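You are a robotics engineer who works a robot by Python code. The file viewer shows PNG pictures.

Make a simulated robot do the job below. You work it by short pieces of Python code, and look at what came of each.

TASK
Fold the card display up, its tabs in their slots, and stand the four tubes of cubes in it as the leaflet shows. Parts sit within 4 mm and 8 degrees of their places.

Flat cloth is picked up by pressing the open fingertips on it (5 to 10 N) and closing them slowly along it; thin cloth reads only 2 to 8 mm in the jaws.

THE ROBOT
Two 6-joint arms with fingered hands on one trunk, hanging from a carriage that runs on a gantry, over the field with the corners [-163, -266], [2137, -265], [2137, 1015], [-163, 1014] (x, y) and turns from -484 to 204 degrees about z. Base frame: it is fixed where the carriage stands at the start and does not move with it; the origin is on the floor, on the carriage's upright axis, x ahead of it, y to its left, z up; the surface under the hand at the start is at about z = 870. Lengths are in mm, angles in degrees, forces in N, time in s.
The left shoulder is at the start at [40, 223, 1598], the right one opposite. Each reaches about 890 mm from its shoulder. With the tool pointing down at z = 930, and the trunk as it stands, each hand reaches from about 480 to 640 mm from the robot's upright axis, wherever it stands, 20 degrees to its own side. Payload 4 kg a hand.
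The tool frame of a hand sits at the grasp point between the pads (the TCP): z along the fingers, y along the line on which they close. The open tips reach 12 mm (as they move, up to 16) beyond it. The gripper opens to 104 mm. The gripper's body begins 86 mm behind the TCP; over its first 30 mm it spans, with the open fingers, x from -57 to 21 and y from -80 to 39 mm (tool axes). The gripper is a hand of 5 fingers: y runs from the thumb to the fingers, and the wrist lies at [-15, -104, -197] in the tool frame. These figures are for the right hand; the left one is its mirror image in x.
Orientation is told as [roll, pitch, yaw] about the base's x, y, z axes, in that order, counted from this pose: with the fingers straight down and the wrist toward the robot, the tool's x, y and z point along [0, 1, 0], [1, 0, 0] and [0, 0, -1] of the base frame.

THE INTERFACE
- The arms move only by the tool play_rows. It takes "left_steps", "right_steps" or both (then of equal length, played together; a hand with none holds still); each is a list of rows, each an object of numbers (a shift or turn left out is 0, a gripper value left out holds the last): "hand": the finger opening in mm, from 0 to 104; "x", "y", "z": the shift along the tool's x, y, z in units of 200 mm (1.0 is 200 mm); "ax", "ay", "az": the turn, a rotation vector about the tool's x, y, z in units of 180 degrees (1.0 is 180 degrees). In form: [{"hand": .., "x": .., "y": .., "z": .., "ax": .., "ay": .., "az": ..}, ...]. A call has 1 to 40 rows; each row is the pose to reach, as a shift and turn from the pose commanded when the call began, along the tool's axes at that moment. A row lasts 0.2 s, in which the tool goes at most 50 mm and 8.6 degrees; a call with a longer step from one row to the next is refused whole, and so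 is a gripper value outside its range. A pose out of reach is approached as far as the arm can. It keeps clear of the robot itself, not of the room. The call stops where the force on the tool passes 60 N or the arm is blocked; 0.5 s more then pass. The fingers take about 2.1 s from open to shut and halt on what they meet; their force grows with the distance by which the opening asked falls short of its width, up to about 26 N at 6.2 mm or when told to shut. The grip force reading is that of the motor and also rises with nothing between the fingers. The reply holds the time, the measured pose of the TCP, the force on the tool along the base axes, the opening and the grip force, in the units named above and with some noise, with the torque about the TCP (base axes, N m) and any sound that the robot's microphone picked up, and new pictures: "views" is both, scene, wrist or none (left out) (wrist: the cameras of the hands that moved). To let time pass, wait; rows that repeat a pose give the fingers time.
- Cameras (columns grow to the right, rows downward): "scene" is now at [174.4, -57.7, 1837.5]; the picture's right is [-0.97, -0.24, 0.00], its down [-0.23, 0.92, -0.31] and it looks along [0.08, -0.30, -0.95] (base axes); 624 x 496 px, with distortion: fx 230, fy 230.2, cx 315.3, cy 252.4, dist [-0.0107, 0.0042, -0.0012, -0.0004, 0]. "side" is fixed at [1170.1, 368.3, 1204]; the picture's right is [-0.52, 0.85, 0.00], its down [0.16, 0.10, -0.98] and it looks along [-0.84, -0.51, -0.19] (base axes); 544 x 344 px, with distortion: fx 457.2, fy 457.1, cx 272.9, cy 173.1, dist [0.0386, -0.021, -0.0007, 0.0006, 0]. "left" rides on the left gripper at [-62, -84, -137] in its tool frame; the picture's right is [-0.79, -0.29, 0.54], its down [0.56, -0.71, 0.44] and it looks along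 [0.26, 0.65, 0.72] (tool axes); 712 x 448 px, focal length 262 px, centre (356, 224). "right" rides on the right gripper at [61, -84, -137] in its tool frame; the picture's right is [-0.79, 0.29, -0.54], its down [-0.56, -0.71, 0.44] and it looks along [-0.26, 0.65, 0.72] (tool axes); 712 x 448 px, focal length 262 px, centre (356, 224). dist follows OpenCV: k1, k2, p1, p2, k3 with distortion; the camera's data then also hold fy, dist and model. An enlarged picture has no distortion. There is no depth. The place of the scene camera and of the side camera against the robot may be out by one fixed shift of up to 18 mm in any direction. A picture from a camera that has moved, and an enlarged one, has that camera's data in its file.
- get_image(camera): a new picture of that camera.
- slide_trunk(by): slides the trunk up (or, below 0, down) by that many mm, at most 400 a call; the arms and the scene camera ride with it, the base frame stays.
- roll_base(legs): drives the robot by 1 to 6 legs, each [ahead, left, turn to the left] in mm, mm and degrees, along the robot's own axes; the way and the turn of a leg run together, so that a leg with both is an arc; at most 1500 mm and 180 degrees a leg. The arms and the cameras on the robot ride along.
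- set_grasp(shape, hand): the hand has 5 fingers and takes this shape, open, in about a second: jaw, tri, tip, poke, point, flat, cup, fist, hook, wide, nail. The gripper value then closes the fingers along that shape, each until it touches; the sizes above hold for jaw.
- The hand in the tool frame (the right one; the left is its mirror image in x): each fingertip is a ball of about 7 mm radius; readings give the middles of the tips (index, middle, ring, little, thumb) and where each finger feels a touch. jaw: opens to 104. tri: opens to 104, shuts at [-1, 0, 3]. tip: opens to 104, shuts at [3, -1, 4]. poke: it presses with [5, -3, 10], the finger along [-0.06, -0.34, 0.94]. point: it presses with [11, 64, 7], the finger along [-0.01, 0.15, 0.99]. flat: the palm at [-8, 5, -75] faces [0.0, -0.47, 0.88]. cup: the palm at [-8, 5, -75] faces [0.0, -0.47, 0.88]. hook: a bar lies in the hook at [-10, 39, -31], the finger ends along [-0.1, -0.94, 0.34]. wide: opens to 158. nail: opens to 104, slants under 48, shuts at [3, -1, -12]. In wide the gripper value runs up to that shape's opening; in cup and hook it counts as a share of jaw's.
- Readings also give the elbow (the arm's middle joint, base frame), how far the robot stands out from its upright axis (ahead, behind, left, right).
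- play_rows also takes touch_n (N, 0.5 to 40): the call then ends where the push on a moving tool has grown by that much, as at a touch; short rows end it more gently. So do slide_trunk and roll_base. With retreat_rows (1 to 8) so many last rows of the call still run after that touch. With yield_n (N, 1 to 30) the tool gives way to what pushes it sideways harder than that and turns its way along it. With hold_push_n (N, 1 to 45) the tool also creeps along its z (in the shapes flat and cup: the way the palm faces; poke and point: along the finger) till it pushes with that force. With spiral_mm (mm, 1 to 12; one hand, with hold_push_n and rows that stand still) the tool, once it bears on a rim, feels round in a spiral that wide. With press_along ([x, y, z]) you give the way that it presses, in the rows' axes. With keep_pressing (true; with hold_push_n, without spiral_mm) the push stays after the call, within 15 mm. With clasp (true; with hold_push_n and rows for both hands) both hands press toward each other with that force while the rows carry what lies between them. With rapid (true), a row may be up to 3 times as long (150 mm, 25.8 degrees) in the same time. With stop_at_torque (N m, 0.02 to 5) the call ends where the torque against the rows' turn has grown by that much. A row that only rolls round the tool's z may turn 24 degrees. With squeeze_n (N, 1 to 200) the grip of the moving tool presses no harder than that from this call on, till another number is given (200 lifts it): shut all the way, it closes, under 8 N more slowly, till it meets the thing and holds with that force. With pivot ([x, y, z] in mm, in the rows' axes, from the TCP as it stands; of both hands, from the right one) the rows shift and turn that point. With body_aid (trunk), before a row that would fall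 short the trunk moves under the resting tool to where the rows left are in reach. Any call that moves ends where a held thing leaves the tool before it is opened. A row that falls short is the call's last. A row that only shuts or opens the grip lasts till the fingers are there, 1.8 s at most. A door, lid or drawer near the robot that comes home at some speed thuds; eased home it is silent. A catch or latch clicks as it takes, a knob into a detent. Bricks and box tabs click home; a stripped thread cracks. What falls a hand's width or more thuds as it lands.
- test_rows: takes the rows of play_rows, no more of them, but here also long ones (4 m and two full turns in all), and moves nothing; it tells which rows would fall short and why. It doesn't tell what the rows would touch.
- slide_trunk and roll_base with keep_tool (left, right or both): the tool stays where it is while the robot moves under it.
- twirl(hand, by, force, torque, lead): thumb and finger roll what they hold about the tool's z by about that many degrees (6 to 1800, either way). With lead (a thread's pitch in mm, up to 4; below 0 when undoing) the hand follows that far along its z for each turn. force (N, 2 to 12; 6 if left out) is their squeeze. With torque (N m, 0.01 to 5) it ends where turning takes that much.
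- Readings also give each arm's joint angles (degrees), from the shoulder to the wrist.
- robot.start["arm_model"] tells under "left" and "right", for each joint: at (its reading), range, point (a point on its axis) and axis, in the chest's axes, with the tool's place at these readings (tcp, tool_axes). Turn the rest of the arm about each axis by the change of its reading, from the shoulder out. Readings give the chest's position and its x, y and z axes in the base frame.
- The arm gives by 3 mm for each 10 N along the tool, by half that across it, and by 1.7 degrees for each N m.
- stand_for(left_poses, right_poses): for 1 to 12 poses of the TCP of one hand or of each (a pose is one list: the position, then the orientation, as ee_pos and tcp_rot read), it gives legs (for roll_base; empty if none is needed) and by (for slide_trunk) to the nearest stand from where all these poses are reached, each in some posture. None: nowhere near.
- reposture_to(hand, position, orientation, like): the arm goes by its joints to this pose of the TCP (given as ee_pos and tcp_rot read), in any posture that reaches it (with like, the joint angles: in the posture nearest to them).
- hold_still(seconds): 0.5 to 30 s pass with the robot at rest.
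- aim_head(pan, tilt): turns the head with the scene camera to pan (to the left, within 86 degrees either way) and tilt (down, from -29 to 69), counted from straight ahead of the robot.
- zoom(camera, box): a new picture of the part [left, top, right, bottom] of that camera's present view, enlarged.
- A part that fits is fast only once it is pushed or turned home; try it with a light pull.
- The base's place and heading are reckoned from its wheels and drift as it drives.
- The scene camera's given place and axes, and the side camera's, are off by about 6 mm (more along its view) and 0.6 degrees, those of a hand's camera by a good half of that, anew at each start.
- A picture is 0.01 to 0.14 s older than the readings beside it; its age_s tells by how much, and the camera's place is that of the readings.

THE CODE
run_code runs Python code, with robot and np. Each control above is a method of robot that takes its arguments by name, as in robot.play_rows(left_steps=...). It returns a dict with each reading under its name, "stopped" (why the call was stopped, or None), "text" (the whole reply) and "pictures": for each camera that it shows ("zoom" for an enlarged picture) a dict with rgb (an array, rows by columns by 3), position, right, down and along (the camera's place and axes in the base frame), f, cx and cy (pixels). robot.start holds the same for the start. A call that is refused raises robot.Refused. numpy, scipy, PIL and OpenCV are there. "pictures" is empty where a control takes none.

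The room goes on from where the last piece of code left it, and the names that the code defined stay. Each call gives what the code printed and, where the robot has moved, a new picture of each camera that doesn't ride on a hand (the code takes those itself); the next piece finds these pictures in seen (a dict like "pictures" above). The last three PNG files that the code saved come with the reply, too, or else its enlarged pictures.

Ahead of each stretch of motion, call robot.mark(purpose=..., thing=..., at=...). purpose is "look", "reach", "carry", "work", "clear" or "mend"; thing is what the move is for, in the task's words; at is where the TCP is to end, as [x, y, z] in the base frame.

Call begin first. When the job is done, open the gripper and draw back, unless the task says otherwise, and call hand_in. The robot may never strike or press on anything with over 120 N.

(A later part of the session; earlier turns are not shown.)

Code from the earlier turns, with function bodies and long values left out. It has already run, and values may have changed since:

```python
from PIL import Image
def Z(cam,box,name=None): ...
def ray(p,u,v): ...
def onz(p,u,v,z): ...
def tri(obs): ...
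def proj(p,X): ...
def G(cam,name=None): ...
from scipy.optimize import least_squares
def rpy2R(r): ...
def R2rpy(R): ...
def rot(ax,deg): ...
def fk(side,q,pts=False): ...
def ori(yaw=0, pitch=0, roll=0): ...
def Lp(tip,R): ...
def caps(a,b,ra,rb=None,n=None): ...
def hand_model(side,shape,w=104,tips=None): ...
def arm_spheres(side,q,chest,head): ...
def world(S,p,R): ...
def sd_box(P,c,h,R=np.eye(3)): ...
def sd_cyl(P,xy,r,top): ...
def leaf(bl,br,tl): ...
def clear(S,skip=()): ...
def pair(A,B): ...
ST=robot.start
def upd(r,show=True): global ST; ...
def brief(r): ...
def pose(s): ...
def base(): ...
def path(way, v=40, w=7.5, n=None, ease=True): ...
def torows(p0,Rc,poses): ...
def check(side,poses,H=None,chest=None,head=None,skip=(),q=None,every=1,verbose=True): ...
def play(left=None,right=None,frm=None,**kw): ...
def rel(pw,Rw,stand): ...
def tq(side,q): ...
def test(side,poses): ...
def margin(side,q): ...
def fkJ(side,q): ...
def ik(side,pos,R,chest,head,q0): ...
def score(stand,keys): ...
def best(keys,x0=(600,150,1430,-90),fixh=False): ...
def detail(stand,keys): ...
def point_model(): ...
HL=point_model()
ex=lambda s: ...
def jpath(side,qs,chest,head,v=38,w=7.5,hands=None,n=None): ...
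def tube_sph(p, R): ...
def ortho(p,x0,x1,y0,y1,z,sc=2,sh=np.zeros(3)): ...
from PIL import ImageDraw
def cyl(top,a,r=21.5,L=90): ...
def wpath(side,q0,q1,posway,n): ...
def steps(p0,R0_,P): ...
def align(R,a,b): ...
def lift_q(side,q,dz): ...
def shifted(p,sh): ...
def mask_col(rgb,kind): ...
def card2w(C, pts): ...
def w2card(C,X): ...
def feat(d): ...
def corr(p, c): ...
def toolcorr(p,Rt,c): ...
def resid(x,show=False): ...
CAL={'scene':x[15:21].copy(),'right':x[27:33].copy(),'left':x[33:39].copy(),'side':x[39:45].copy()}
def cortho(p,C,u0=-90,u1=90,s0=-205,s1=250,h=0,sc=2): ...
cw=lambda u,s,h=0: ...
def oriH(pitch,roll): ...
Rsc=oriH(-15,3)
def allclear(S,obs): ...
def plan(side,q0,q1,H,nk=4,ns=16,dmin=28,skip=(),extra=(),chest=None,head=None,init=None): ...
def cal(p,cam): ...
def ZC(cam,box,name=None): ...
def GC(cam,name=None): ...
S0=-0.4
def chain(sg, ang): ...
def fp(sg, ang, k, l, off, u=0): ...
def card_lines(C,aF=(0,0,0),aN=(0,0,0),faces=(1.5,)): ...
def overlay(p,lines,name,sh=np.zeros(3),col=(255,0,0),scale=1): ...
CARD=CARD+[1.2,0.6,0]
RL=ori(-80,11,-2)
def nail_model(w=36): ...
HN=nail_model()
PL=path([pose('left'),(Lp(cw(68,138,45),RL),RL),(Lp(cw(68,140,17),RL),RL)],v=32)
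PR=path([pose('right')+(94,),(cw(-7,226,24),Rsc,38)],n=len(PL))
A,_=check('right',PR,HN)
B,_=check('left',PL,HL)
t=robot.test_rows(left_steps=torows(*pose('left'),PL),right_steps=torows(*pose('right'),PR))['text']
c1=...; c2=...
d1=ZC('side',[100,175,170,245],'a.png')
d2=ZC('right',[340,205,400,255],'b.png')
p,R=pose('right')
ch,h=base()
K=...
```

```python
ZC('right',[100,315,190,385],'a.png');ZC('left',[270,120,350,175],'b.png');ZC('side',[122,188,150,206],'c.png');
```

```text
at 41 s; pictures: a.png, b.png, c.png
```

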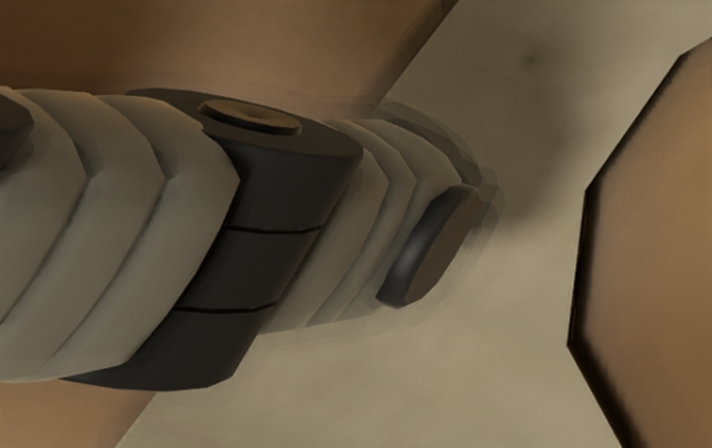

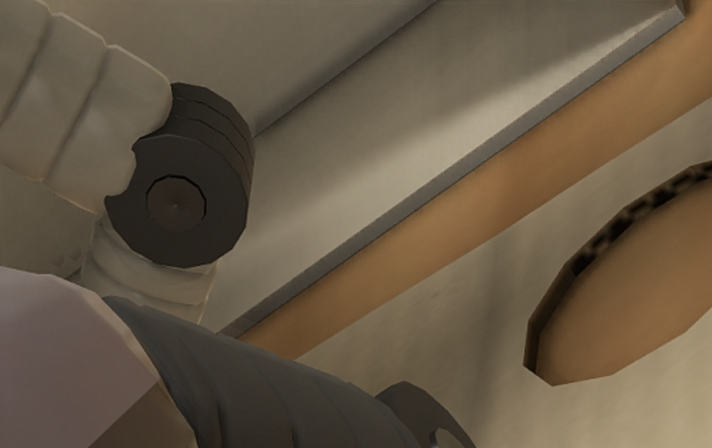

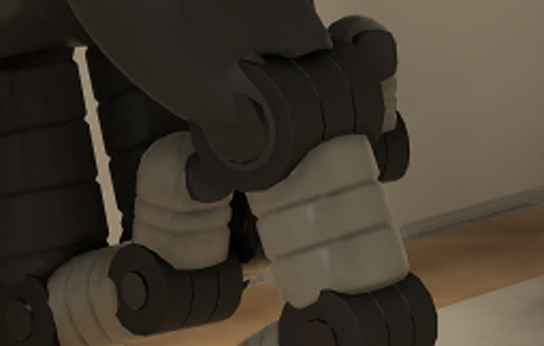

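```python
def ontool(pic,u,v,x,side='right'):
    p,R=pose(side);o,d=ray(pic,u,v);o=R.T@(o-p);d=R.T@d;return o+d*(x-o[0])/d[0]
e1=ZC('right',[345,170,425,250],'a.png')
for x in(15,17): print('DIP',ontool(c1,420,65,x),'PIP',ontool(c1,460,3,x+1))
print('tip',ontool(c1,418,116,7.2))
for x in(9,11): print('thumb IP',ontool(c1,348,365,x),'MCP',ontool(c1,425,315,x+2))
print('thumb tip',ontool(c1,387,285,0.6))
pp,RR=pose('right')
print(pp+RR@ontool(c1,348,365,10),tri([(c1,348,365),(d1,289,161),(c2,312,189)]))
```

```text
DIP [ 15.   45.  -15.7] PIP [ 16.   62.4 -31.1]
DIP [ 17.   39.7 -20.8] PIP [ 18.   56.2 -35.7]
tip [ 7.2 32.  -9.9]
thumb IP [  9.  -48.  -23.6] MCP [ 11.  -43.1 -51.4]
thumb IP [ 11.  -49.4 -27.9] MCP [ 13.  -44.7 -54.8]
thumb tip [  0.6 -23.  -12.4]
[ 426.4 -462.1  934.4] (array([ 422.8, -459.8,  926.8]), [2.601271820142878, 2.2764424465170197, 4.364989048439283])
at 41 s; pictures: a.png
```

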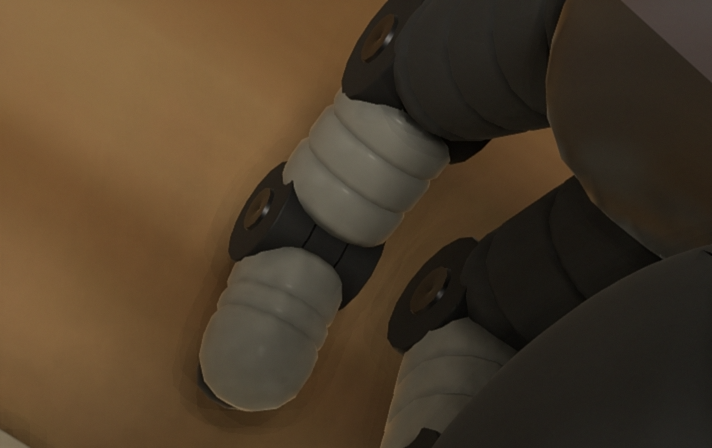

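```python
robot.mark(purpose='reach',thing='card display',at=Lp(cw(68,140,7),RL).tolist())
r=upd(robot.slide_trunk(by=-55,keep_tool='both'));print(r['chest position'],r['right_joint angles'],r['left_joint angles'])
TIPL=np.array(r['left_fingertips'][0]);print(TIPL)
p,R=pose('left');print('tip',w2card(CARD,p+R@TIPL))
tg=Lp(cw(68,140,7),R)
r=play(left=[(np.r_[tg[:2],p[2]-d],R) for d in np.arange(2,17,2)],touch_n=4)
p,R=pose('left');print('tip',w2card(CARD,p+R@np.array(r['left_fingertips'][0])),r['left_fingertips'][0])
```

```text
t 43.2 stopped: None
  L [561.9, -421.8, 874.9] [-2.2, -10.8, -169.7] F [0.0, 0.2, 0.0] M [-0.01, -0.02, -0.02] w 95.9 ff 0.1
  R [416.7, -503.7, 895.3] [3.2, 15.2, -92.5] F [0.2, 0.5, -0.8] M [0.03, 0.04, 0.0] w 37.1 ff 0.0
[579.0, 210.8, 1277.7] [58.4, -8.4, 0.0, 34.3, -5.7, -71.0, 11.7] [49.8, -14.8, 0.0, 46.1, 36.1, -81.8, -70.2]
[-11.1  63.   -0.1]
tip [ 72.5 140.4  14.2]
t 45.3 stopped: stopped in row 8 (left hand): the force on the tool changed by as much as was asked; the commanded pose now lies on the row's line, as far along as the tool got
  L [558.0, -423.2, 865.8] [-2.4, -11.3, -169.8] F [0.3, 0.0, 2.0] M [0.01, 0.15, -0.07] w 0.0 ff 0.1
  R [416.6, -504.1, 895.2] [3.2, 15.1, -92.5] F [0.6, 1.1, 0.8] M [0.02, -0.01, -0.01] w 37.1 ff 0.1
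  | left_touch: [[-11.2, 63.2, 5.0], -, -, -, -]
  | left joints allow a turn about the tool's z of: [10.0, -20.0]
  | stopped in row 8 (left hand): the force on the tool changed by as much as was asked; the commanded pose now lies on the row's line, as far along as the tool got
tip [ 67.  141.8   5.4] [-11.5, 64.6, 0.5]
at 45 s; pictures: scene, side
```

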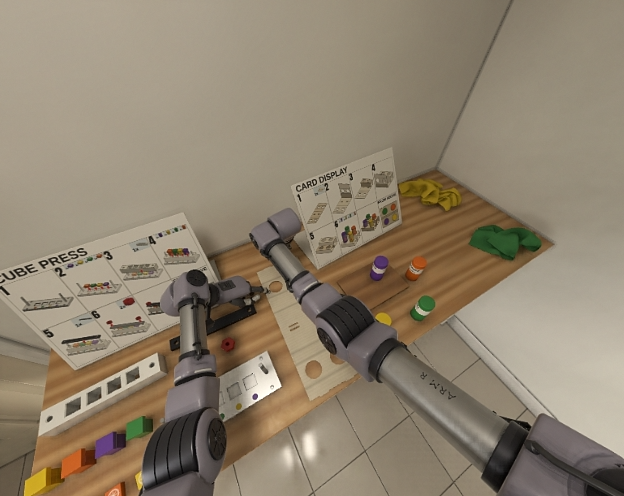

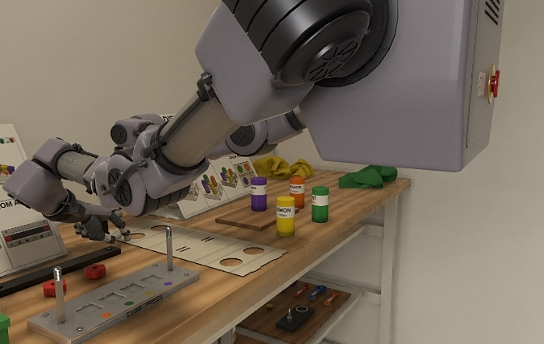

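```python
def hold(side,n,rows=5,**kw):
    p,R=pose(side)
    return play(**{side:[(p,R)]*rows},hold_push_n=n,keep_pressing=True,press_along=[float(v) for v in R.T@np.array([0,0,-1.])],**kw)
def tipc(side,i=0):
    p,R=pose(side);return w2card(CARD,p+R@np.array(ST[side+'_fingertips'][i]))
robot.mark(purpose='work',thing='card display',at=pose('left')[0].tolist())
r=hold('left',10);print(tipc('left'),r['left_fingertips'][0])
TI=np.array(r['right_fingertips'][0]);print(TI,tipc('right'))
Rsc=oriH(-11,0)
def Rp(c,R,T=None): return cw(*c)-R@(TI if T is None else T)
P=path([pose('right'),(Rp((11,252,11),Rsc),Rsc)],v=14)
check('right',P,HN)
robot.mark(purpose='reach',thing='card display',at=Rp((11,250,5),Rsc).tolist())
r=play(right=P);print(tipc('right'),tipc('left'))
c1=ZC('right',[240,180,440,320]);overlay(c1,card_lines(CARD),'a.png');ZC('side',[100,195,160,255],'b.png');
```

```text
t 46.8 stopped: None
  L [559.3, -422.8, 862.2] [-1.8, -12.1, -170.1] F [0.0, 1.8, 8.5] M [-0.01, 0.49, -0.07] w 0.0 ff 0.0
  R [415.6, -504.1, 895.4] [3.2, 15.1, -92.5] F [-0.6, 0.4, -0.3] M [-0.03, 0.02, 0.01] w 37.1 ff 0.0
  | left_mean force: [1.19, 1.3, 7.2]
  | left_touch: [[-10.8, 63.8, 2.9], -, -, -, -]
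  | right_mean force: [-0.03, 0.07, 0.26]
  | left joints allow a turn about the tool's z of: [0.0, -20.0]
[ 68.8 140.2   4. ] [-12.2, 64.4, -0.9]
[  7.2  25.  -10.8] [ -0.4 253.4  26.7]
right n 2 ikerr 0.0 margin (np.float64(12.2), 'J1', 1) clear (4, 'table', 1) q end [ 54. -11.  38. -12. -67.  13.]
t 47.8 stopped: None
  L [558.3, -423.3, 862.6] [-1.8, -12.2, -170.1] F [1.8, 2.5, 10.6] M [-0.03, 0.66, -0.14] w 0.0 ff 0.0
  R [427.6, -505.0, 879.0] [0.0, 11.0, -92.8] F [0.4, -0.2, 0.0] M [0.02, 0.0, 0.03] w 37.1 ff 0.2
  | left_touch: [[-11.0, 63.5, 3.7], -, -, -, -]
  | right joints allow a turn about the tool's z of: [30.0, -30.0]
[ 12.1 253.3  11.8] [ 68.5 140.4   3.2]
at 48 s; pictures: scene, side, a.png, b.png
```

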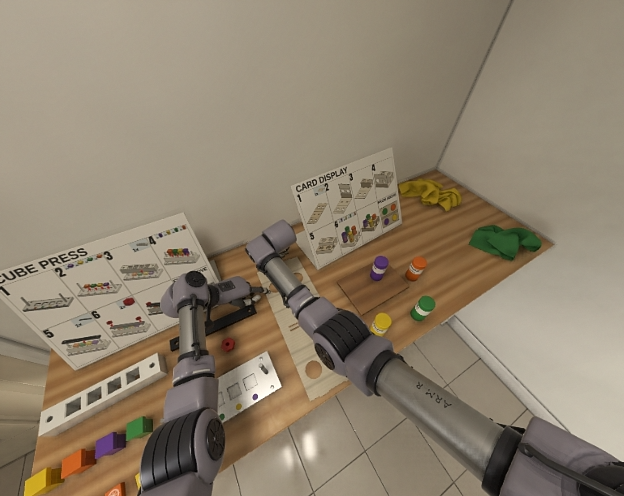

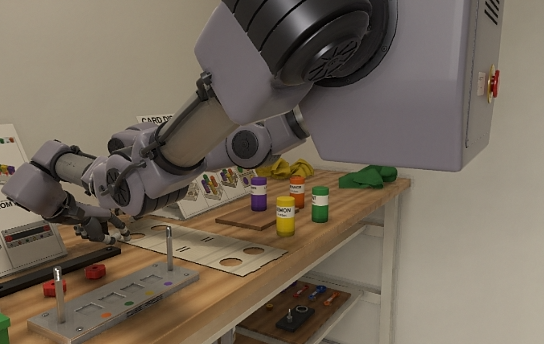

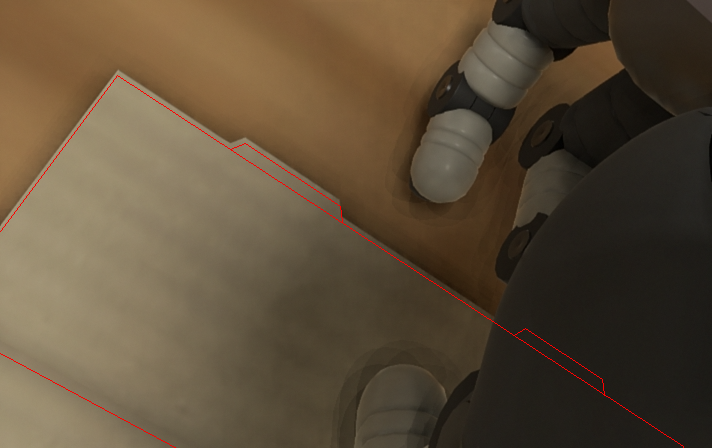

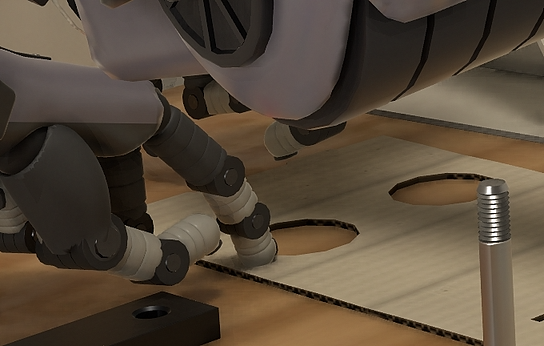

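```python
p,R=pose('right')
r=play(right=[(p+[0,min(d,3),-d],R) for d in np.arange(1.5,14,1.5)],touch_n=1.5);print(tipc('right'),r['right_fingertips'][0])
```

```text
t 50.0 stopped: stopped in row 8 (right hand): the force on the tool changed by as much as was asked; the commanded pose now lies on the row's line, as far along as the tool got
  L [558.2, -423.1, 863.1] [-1.8, -12.2, -170.1] F [-0.3, 1.8, 10.1] M [-0.02, 0.68, -0.11] w 0.0 ff 0.0
  R [425.2, -499.6, 869.7] [0.0, 11.0, -92.8] F [-0.6, -0.4, -0.2] M [-0.02, 0.03, -0.03] w 37.8 ff 0.0
  | left_touch: [[-10.4, 62.3, 3.8], -, -, -, -]
  | right joints allow a turn about the tool's z of: [30.0, -30.0]
  | stopped in row 8 (right hand): the force on the tool changed by as much as was asked; the commanded pose now lies on the row's line, as far along as the tool got
[ 10.6 248.1   4.7] [8.4, 24.6, -12.9]
at 50 s; pictures: scene, side
```

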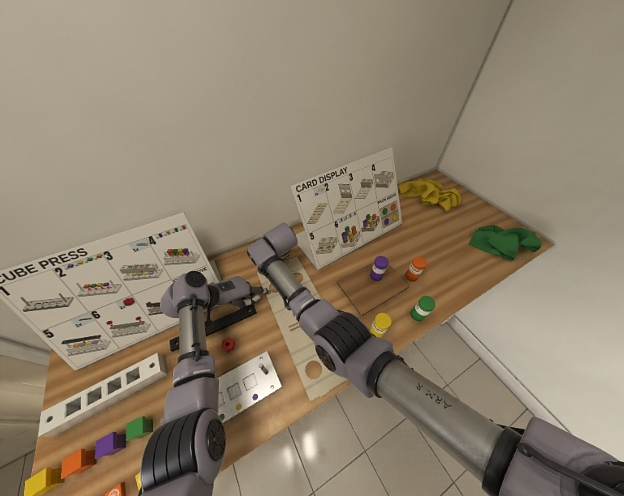

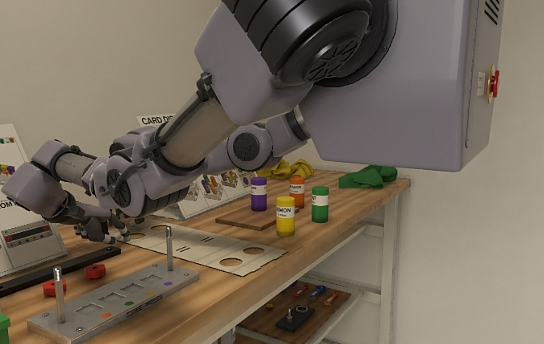

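```python
robot.mark(purpose='work',thing='card display',at=(pose('right')[0]+[0,7,0]).tolist())
p,R=pose('right');Sv=cw(0,1)-cw(0,0);Uv=cw(1,0)-cw(0,0);Zv=np.array([0,0,1.])
r=play(right=[(p,R)]+[(p-Sv*d,R) for d in (1.3,2.6,3.9,5.2,6.5,6.5,6.5)],hold_push_n=2.5,press_along=[float(v) for v in R.T@-Zv]);print(tipc('right'),r['right_fingertips'][0])
c1=ZC('right',[310,195,420,285]);overlay(c1,card_lines(CARD),'a.png');ZC('side',[100,195,160,255],'b.png');
```

```text
t 52.1 stopped: None
  L [555.5, -423.3, 864.2] [-2.0, -12.3, -170.1] F [-0.4, 2.0, 11.3] M [0.0, 0.63, -0.13] w 95.8 ff 0.1
  R [426.2, -496.0, 868.3] [0.0, 10.7, -92.8] F [0.0, -1.3, 3.0] M [-0.08, -0.01, 0.02] w 36.8 ff 0.0
  | left_mean force: [-0.92, 1.81, 9.74]
  | left_touch: [[-10.9, 61.0, 4.1], -, -, -, -]
  | right_mean force: [-0.38, -0.96, 3.23]
  | right_touch: [[8.4, 26.2, -4.8], -, -, -, -]
  | right joints allow a turn about the tool's z of: [30.0, -40.0]
[ 10.6 244.    1.4] [7.6, 24.6, -10.9]
at 52 s; pictures: scene, side, a.png, b.png
```

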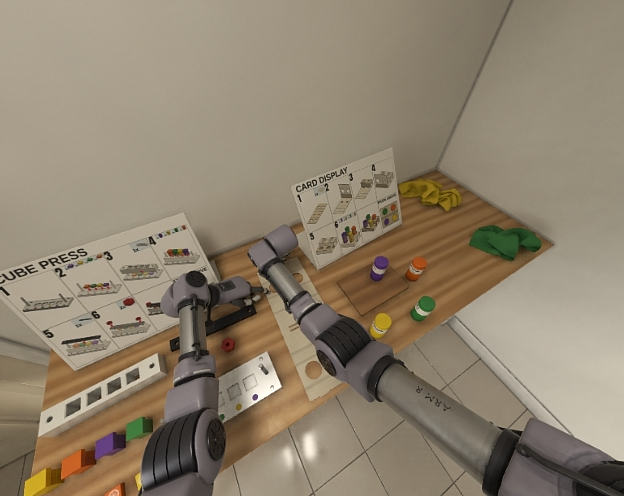

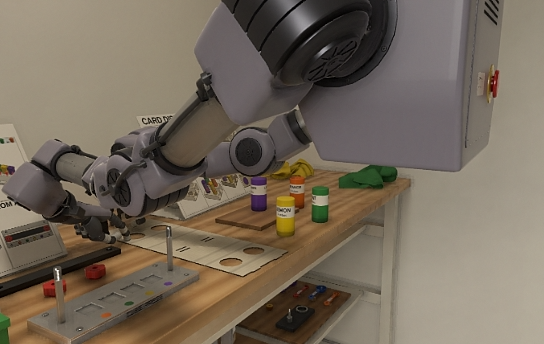

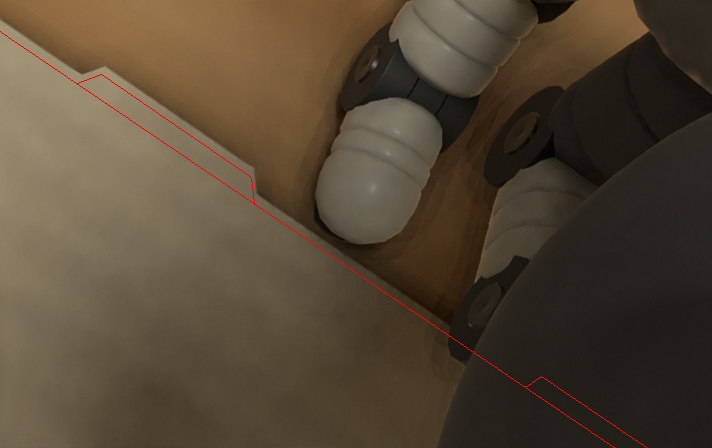

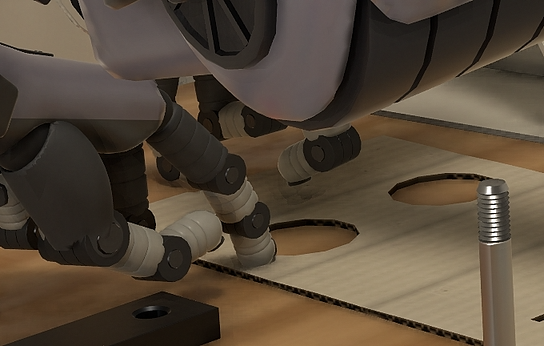

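```python
p,R=pose('right')
r=play(right=[(p-Sv*d,R) for d in (1.3,2.6,4,4,4,4)],hold_push_n=2.5,press_along=[float(v) for v in R.T@-Zv]);print(tipc('right'),r['right_fingertips'][0])
c1=ZC('right',[310,195,420,285]);overlay(c1,card_lines(CARD),'a.png');ZC('side',[100,195,160,255],'b.png');
```

```text
t 53.8 stopped: None
  L [558.1, -424.0, 862.6] [-1.9, -12.2, -170.1] F [0.2, 2.1, 9.1] M [-0.02, 0.58, -0.13] w 95.8 ff 0.1
  R [427.3, -491.9, 870.2] [0.1, 10.7, -92.9] F [0.3, -1.7, 2.2] M [-0.04, -0.02, 0.01] w 38.6 ff 0.1
  | left_mean force: [-0.02, 2.07, 10.5]
  | left_touch: [[-11.2, 61.1, 3.7], -, -, -, -]
  | right_mean force: [0.08, -1.74, 2.39]
  | right_touch: [[8.8, 24.6, -5.8], -, -, -, -]
  | right joints allow a turn about the tool's z of: [40.0, -40.0]
[ 12.2 241.3   3.2] [8.3, 26.0, -11.0]
at 54 s; pictures: scene, side, a.png, b.png
```

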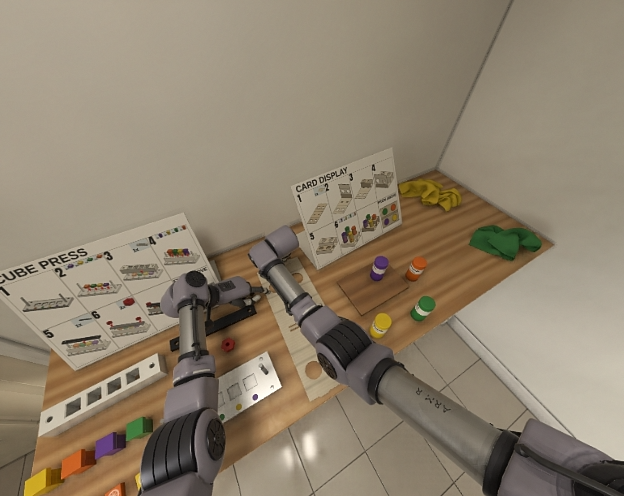

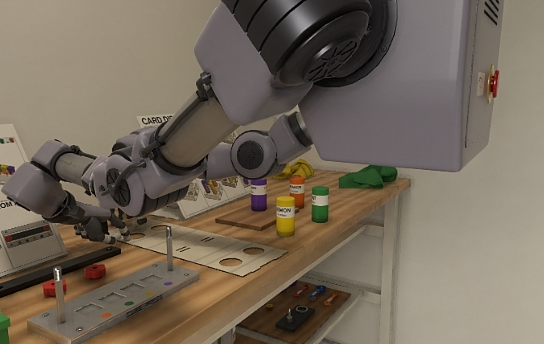

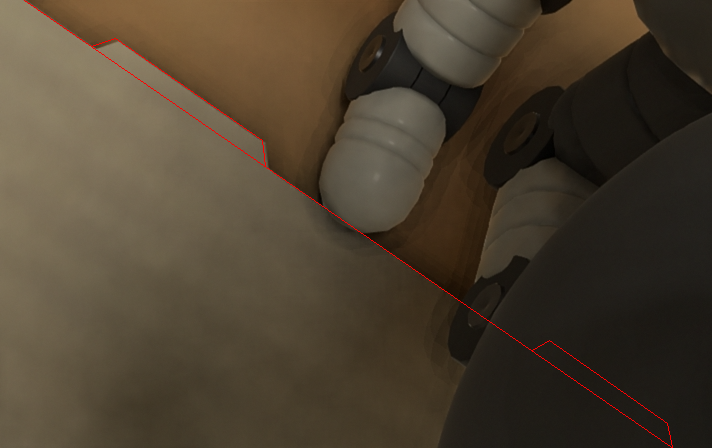

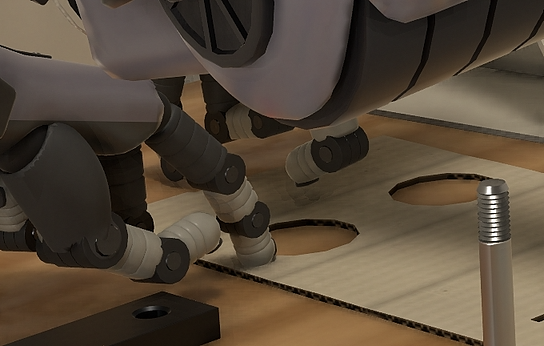

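```python
p,R=pose('right');PS0=p.copy()
def arcp(th,bias): 
    t=np.radians(th);r_=53.5-bias;return PS0+Sv*(r_*np.cos(t)-53.5)+Zv*(r_*np.sin(t))
P=[(arcp(0,1),R),(arcp(0,2),R),(arcp(0,2.2),R)]+[(arcp(t,2.2),R) for t in(2,5,9,14,20,20,20)]
r=play(right=P);CMD=P[-1];print(tipc('right'),r['right_fingertips'][0])
c1=ZC('right',[240,180,440,320]);overlay(c1,card_lines(CARD,(0,0,19)),'a.png');ZC('side',[100,195,160,255],'b.png');
```

```text
t 56.1 stopped: None
  L [558.4, -423.6, 862.8] [-1.9, -12.2, -170.1] F [1.2, 1.3, 10.0] M [0.0, 0.59, -0.1] w 0.0 ff 0.0
  R [427.6, -485.6, 886.6] [-0.1, 11.0, -92.9] F [0.5, -0.5, 0.7] M [0.0, 0.0, -0.01] w 36.6 ff 0.1
  | left_mean force: [-0.08, 1.92, 9.82]
  | left_touch: [[-11.5, 62.2, 3.8], -, -, -, -]
  | right_mean force: [-0.11, -0.13, 0.48]
  | right joints allow a turn about the tool's z of: [40.0, -50.0]
[ 11.5 234.5  20.6] [7.6, 25.3, -12.1]
at 56 s; pictures: scene, side, a.png, b.png
```

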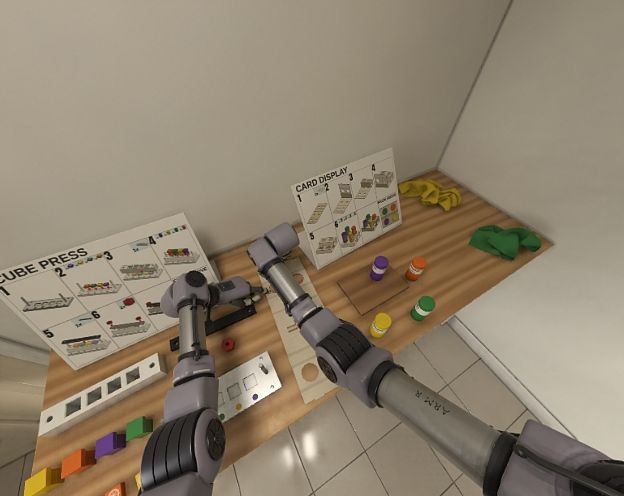

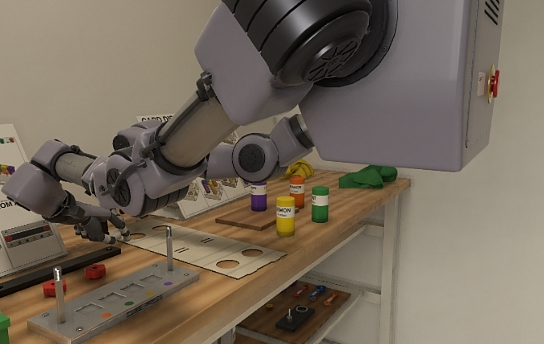

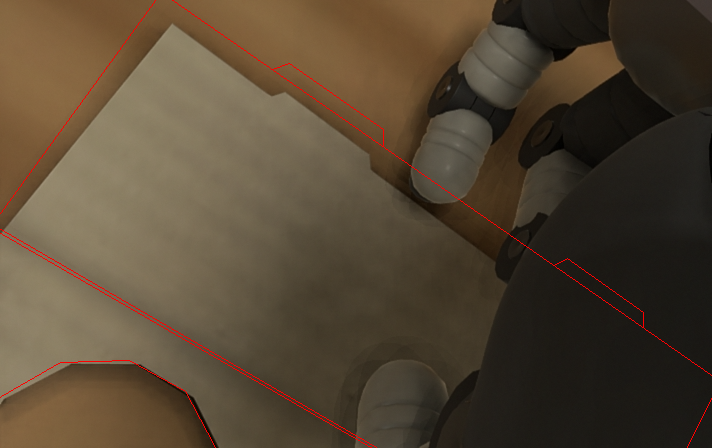

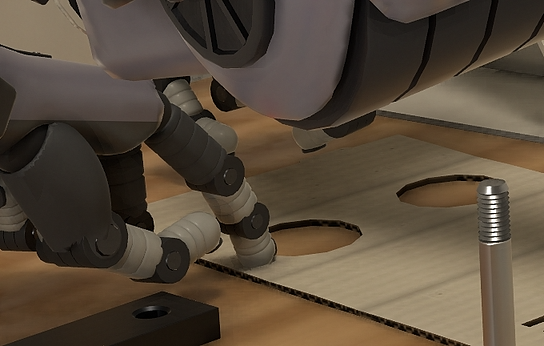

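```python
g1=GC('right');g2=ZC('left',[330,60,712,300]);g3=ZC('side',[150,215,300,290]);g4=ZC('scene',[270,325,370,410])
overlay(g1,card_lines(CARD),'a.png');overlay(g2,card_lines(CARD),'b.png');overlay(g4,card_lines(CARD),'c.png')
```

```text
at 56 s; pictures: a.png, b.png, c.png
```

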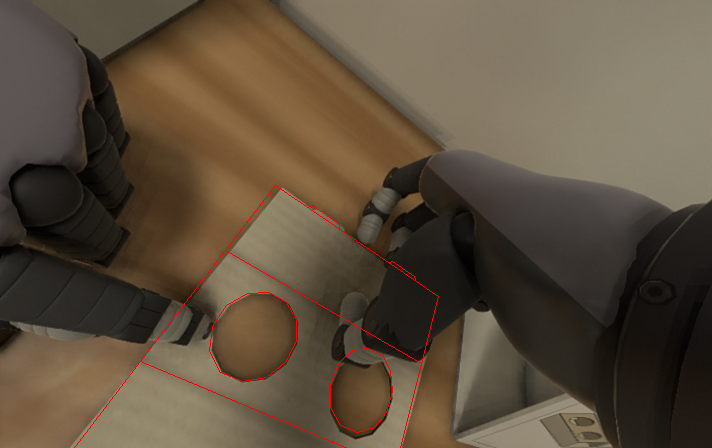

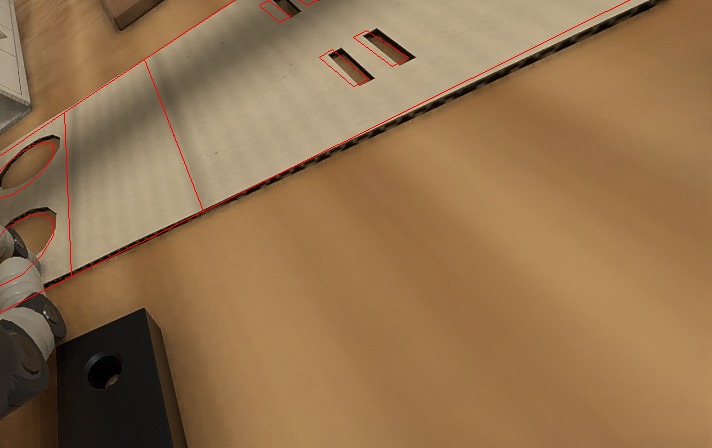

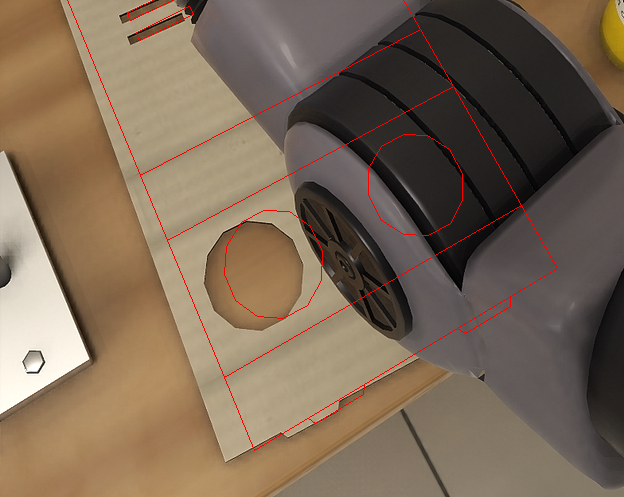

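```python
AF=np.zeros(3);AN=np.zeros(3)
def fpt(f,C,aF,aN):
    if f[0]=='B': return card2w(C,[f[1],f[2],f[3] if len(f)>3 else 0])[0]
    sg=1 if f[0]=='F' else -1
    return card2w(C,fp(sg,aF if sg>0 else aN,f[1],f[2],f[4] if len(f)>4 else 1.5,f[3]))[0]   # (flap,panel,l,u,off)
def fit(obs,free,C=None,aF=None,aN=None,prior=None):
    x=np.r_[CARD if C is None else C,AF if aF is None else aF,AN if aN is None else aN].astype(float); idx=np.array(free); x00=x.copy()
    def f(y):
        z=x.copy();z[idx]=y;r=[]
        for o in obs:
            pic=o[0]
            if len(o)==4:
                X=fpt(o[1],z[:3],z[3:6],z[6:]);r+=list((proj(pic,X)[0]-o[2:4])*np.linalg.norm(X-pic['position'])/pic['f'])
            else: # pixel on the line between two features
                A=fpt(o[1],z[:3],z[3:6],z[6:]);B=fpt(o[2],z[:3],z[3:6],z[6:]);oo,d=ray(pic,o[3],o[4]);n=np.cross(d,B-A);r.append(n@(A-oo)/np.linalg.norm(n))
        return np.r_[r,(y-x00[idx])*0.003]
    s=least_squares(f,x[idx]);x[idx]=s.x
    print('C',np.round(x[:3],2).tolist(),'F',x[3:6],'N',x[6:],'res',s.fun[:-len(idx)].round(1));return x[:3],x[3:6],x[6:]
CARD,_,_=fit([(g4,('N',2,30.5,78),226,461),(g4,('N',1,31,38),254,276),(g1,('F',2,53.5,78),281,187),(g1,('F',1,31,38),253,337),(g1,('F',1,31,-38),360,394),(g2,('B',53,8.3),354,87) ][:5],[0,1,2])
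Sv=cw(0,1)-cw(0,0);Uv=cw(1,0)-cw(0,0)
print(tipc('left'),tipc('right'))
TI=np.array([7.7,25.2,-11.2]);HN=nail_model(38)
SL=world(HL,*pose('left'))
for u in (45,62):
  for rl in (0,8):
    Rs=oriH(-8,rl);P=[(Rp((u,252,14),Rs),Rs),(Rp((u,243,3),Rs),Rs)]
    for t,r_ in ((30,5),(60,14),(90,20),(120,24)):
        Rt=oriH(-8+t/12,max(rl,r_));P.append((Rp((u,184.6+57*np.cos(np.radians(t)),3+53*np.sin(np.radians(t))),Rt),Rt))
    A,_=check('right',P,HN);print(u,rl,[round(pair(a,SL)) for a in A])
```

```text
C [439.24, -276.59, -4.75] F [0. 0. 0.] N [0. 0. 0.] res [ 0.4  1.7 -0.1 -0.2 -0.8 -0.1  1.6 -1.1  0.5 -0.1]
[ 68.4 141.8   3.7] [ 14.2 236.1  20.6]
right n 6 ikerr 0.1 margin (np.float64(-1.2), 'J1', 5) clear (-4, 'table', 1) q end [ 24. -14.  92.   3. -74.  14.]
45 0 [50, 39, 41, 32, 27, 23]
right n 6 ikerr 0.1 margin (np.float64(-1.2), 'J1', 5) clear (-4, 'table', 1) q end [ 24. -14.  92.   3. -74.  14.]
45 8 [53, 44, 41, 32, 27, 23]
right n 6 ikerr 0.1 margin (np.float64(-3.6), 'J1', 5) clear (-4, 'table', 1) q end [ 24. -16.  91.   0. -73.  14.]
62 0 [44, 33, 32, 19, 10, 10]
right n 6 ikerr 0.1 margin (np.float64(-3.6), 'J1', 5) clear (-4, 'table', 1) q end [ 24. -16.  91.   0. -73.  14.]
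62 8 [46, 36, 32, 19, 10, 10]
at 56 s; pictures: none, as the robot has not moved
```

```python
robot.mark(purpose='mend',thing='card display',at=Rp((62,246,3),oriH(-8,0)).tolist())
r=hold('left',16,rows=2)
Rsc=oriH(-8,0)
P=path([pose('right'),(Rp((40,248,17),Rsc),Rsc),(Rp((63,250,8),Rsc),Rsc)],v=22)
r=play(right=P);print(tipc('right'))
p,R=pose('right')
dn=[float(v) for v in R.T@-Zv]
r=play(right=[(p,R)]*3+[(p-Sv*d,R) for d in (1.5,3,4.5,6,7,7,7)],hold_push_n=3,press_along=dn);print(tipc('right'),tipc('left'))
c1=ZC('right',[310,195,420,285]);overlay(c1,card_lines(CARD),'a.png');GC('right','b.png');
```

```text
t 56.8 stopped: None
  L [558.6, -424.0, 862.5] [-1.9, -12.6, -170.2] F [1.5, 4.0, 14.1] M [0.0, 0.86, -0.21] w 0.0 ff 0.1
  R [427.7, -485.9, 886.8] [-0.1, 11.0, -92.9] F [0.1, 0.6, 0.0] M [-0.02, 0.05, -0.01] w 37.6 ff 0.0
  | left_mean force: [0.65, 1.94, 12.32]
  | left_touch: [[-10.8, 62.6, 4.1], -, -, -, -]
  | right_mean force: [-0.29, -0.1, 0.22]
  | left joints allow a turn about the tool's z of: [0.0, -20.0]
t 58.8 stopped: None
  L [558.2, -424.4, 862.1] [-1.8, -13.0, -170.4] F [1.3, 2.3, 14.8] M [-0.04, 0.99, -0.25] w 0.0 ff 0.1
  R [475.7, -503.4, 871.4] [0.1, 8.0, -94.6] F [0.5, 0.3, -0.2] M [-0.01, -0.05, 0.01] w 37.6 ff 0.0
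  | left_touch: [[-11.9, 63.0, 4.5], -, -, -, -]
  | right joints allow a turn about the tool's z of: [30.0, -40.0]
[ 62.8 249.7   6.9]
t 61.1 stopped: None
  L [556.2, -425.7, 862.5] [-1.8, -13.0, -170.5] F [0.3, 4.8, 16.0] M [-0.04, 0.99, -0.29] w 96.2 ff 0.1
  R [475.1, -497.6, 868.4] [0.2, 7.6, -94.6] F [0.1, -0.8, 4.1] M [-0.09, -0.02, -0.04] w 37.8 ff 0.1
  | left_mean force: [0.96, 3.79, 15.63]
  | left_touch: [[-12.3, 62.4, 4.2], -, -, -, -]
  | right_mean force: [-0.51, -1.44, 4.12]
  | right_touch: [[8.5, 26.0, -4.7], -, -, -, -]
  | right joints allow a turn about the tool's z of: [30.0, -50.0]
[ 62.5 244.6   3.9] [ 67.  143.4   2.9]
at 61 s; pictures: scene, side, a.png, b.png
```

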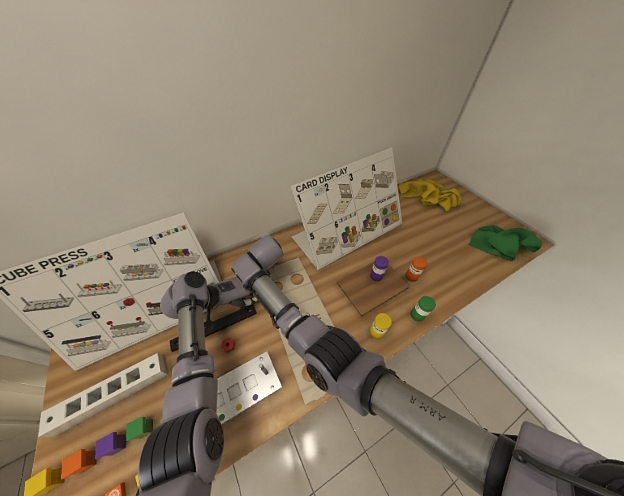

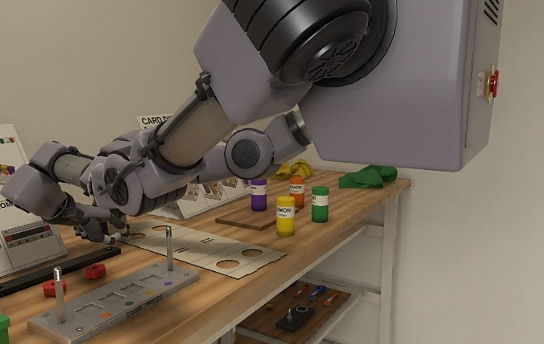

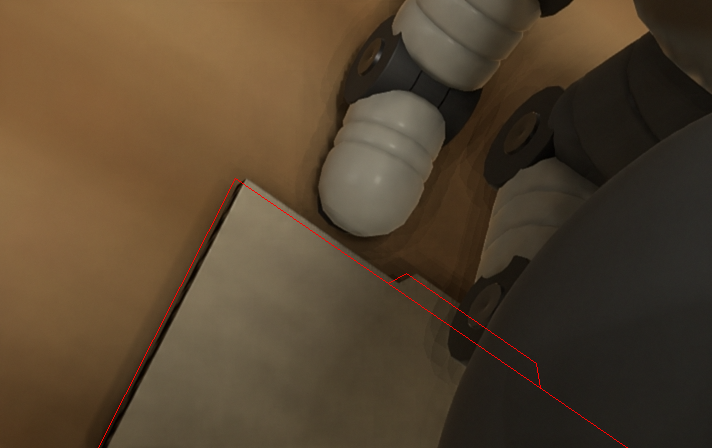

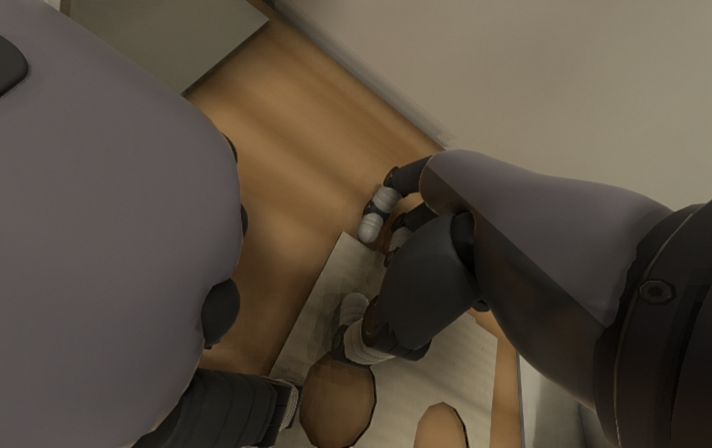

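```python
p,R=pose('right')
r=play(right=[(p-Sv*d,R) for d in (1.5,3,4.5,6,7,7,7)],hold_push_n=3,press_along=dn);print(tipc('right'),tipc('left'),r['right_fingertips'][0])
c1=ZC('right',[330,205,400,265]);overlay(c1,card_lines(CARD),'a.png');ZC('side',[90,205,150,255],'b.png');ZC('scene',[235,255,290,305],'c.png');
```

```text
t 63.0 stopped: None
  L [555.9, -425.9, 862.4] [-1.8, -13.0, -170.5] F [-0.1, 3.2, 14.5] M [-0.07, 1.0, -0.24] w 96.2 ff 0.0
  R [475.1, -492.2, 869.0] [0.2, 7.8, -94.7] F [-0.7, -5.0, 1.4] M [-0.01, -0.03, -0.02] w 40.3 ff 0.0
  | left_mean force: [0.51, 3.98, 14.99]
  | left_touch: [[-12.5, 63.1, 3.6], -, -, -, -]
  | right_mean force: [-0.31, -4.36, 1.59]
  | right_touch: [[10.1, 24.5, -6.0], -, -, -, -]
  | right joints allow a turn about the tool's z of: [30.0, -50.0]
[ 62.2 240.4   3.9] [ 66.9 143.3   5.6] [8.6, 27.2, -11.7]
at 63 s; pictures: scene, side, a.png, b.png, c.png
```

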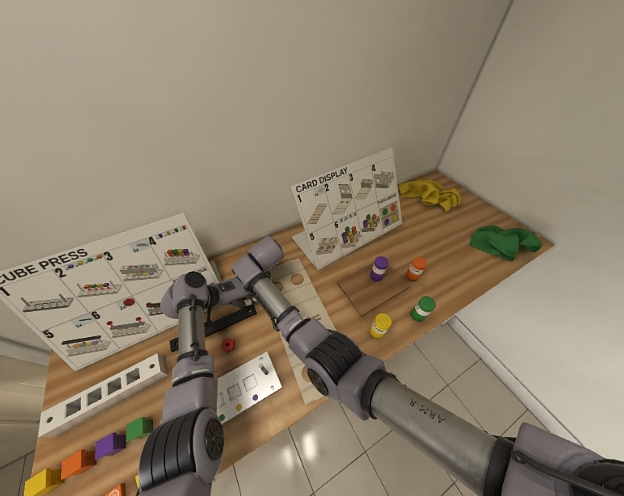

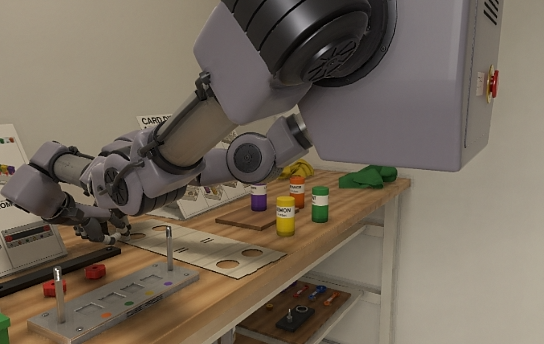

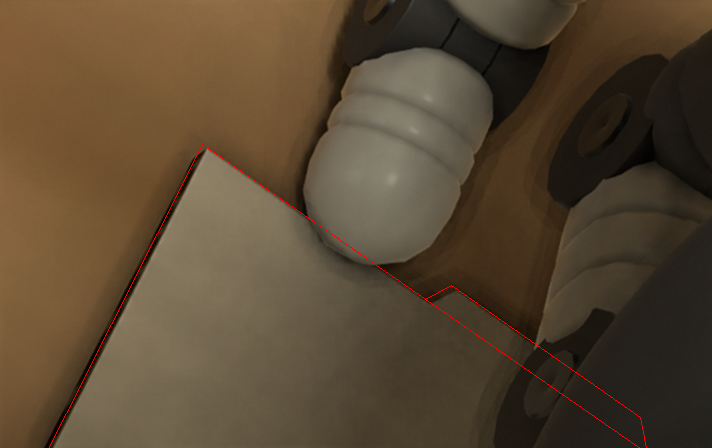

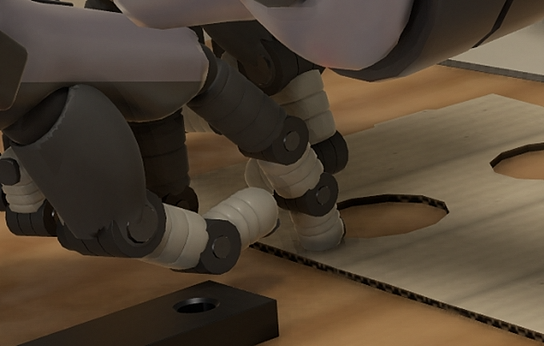

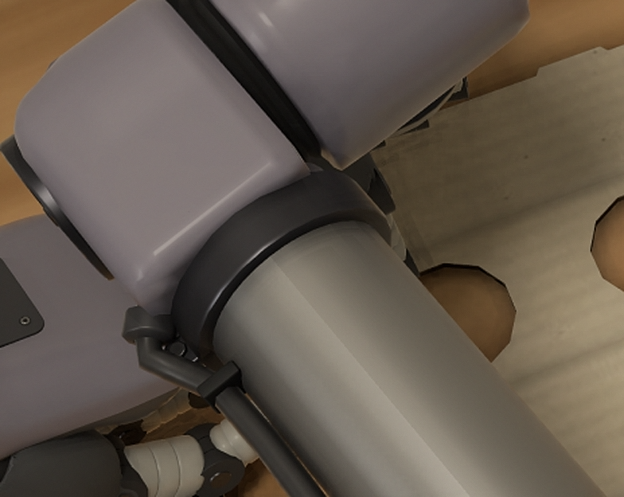

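```python
robot.mark(purpose='work',thing='card display',at=(pose('right')[0]+[0,7,18]).tolist())
p,R=pose('right');PS0=p.copy()
P=[(arcp(-.6,1.5),R),(arcp(-1,3),R),(arcp(-1,3.2),R)]+[(arcp(t,3.2),R) for t in(1,4,8,13,18,18,18)]
r=play(right=P);CMD=P[-1];print(tipc('right'),r['right_fingertips'][0])
c1=ZC('right',[270,180,440,320]);overlay(c1,card_lines(CARD,(0,0,17)),'a.png');ZC('side',[100,195,180,255],'b.png');
```

```text
t 65.3 stopped: None
  L [555.7, -426.2, 862.8] [-1.8, -13.0, -170.7] F [1.1, 7.2, 15.6] M [-0.05, 0.95, -0.45] w 96.2 ff 0.1
  R [474.5, -490.1, 886.3] [0.2, 7.5, -94.9] F [-1.4, -13.7, 2.1] M [0.01, -0.01, -0.18] w 39.9 ff 0.1
  | left_mean force: [1.0, 6.51, 15.74]
  | left_touch: [[-11.6, 62.0, 3.6], -, -, -, -]
  | right_mean force: [-0.85, -13.37, 1.22]
  | right_touch: [[12.4, 23.0, -5.2], -, -, -, -]
  | right joints allow a turn about the tool's z of: [40.0, -60.0]
[ 61.3 238.4  21.4] [8.6, 27.2, -11.7]
at 65 s; pictures: scene, side, a.png, b.png
```

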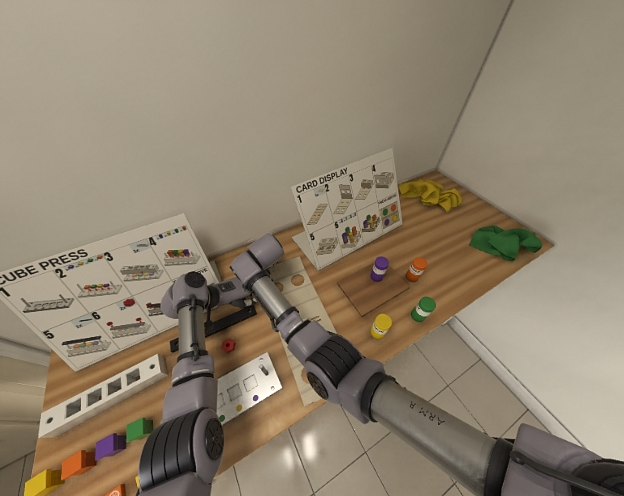

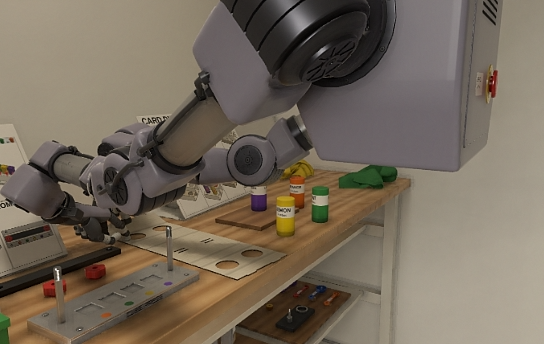

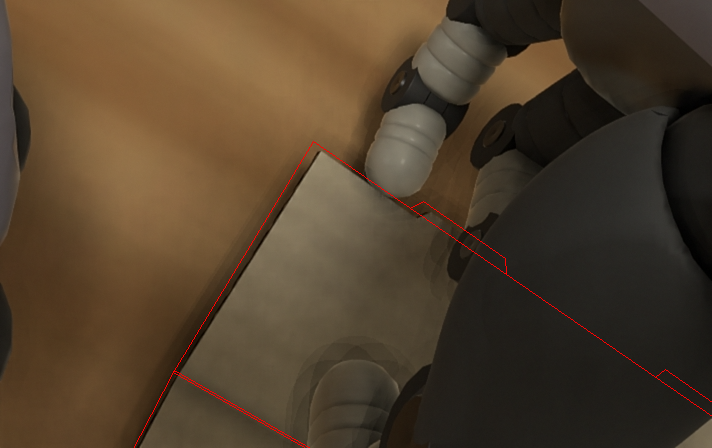

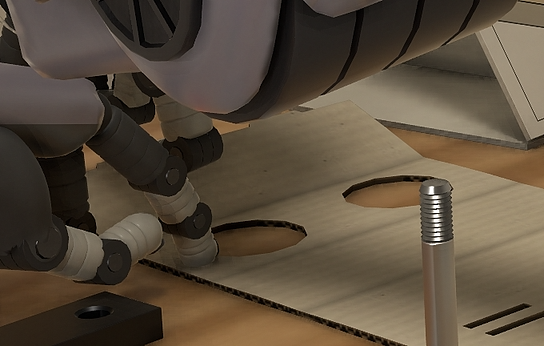

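```python
e=ZC('side',[100,195,180,255]);g4=ZC('scene',[270,325,370,410],'b.png');g1=GC('right','a.png')
g3=ZC('side',[205,235,295,285],'c.png')
```

```text
at 65 s; pictures: b.png, a.png, c.png
```

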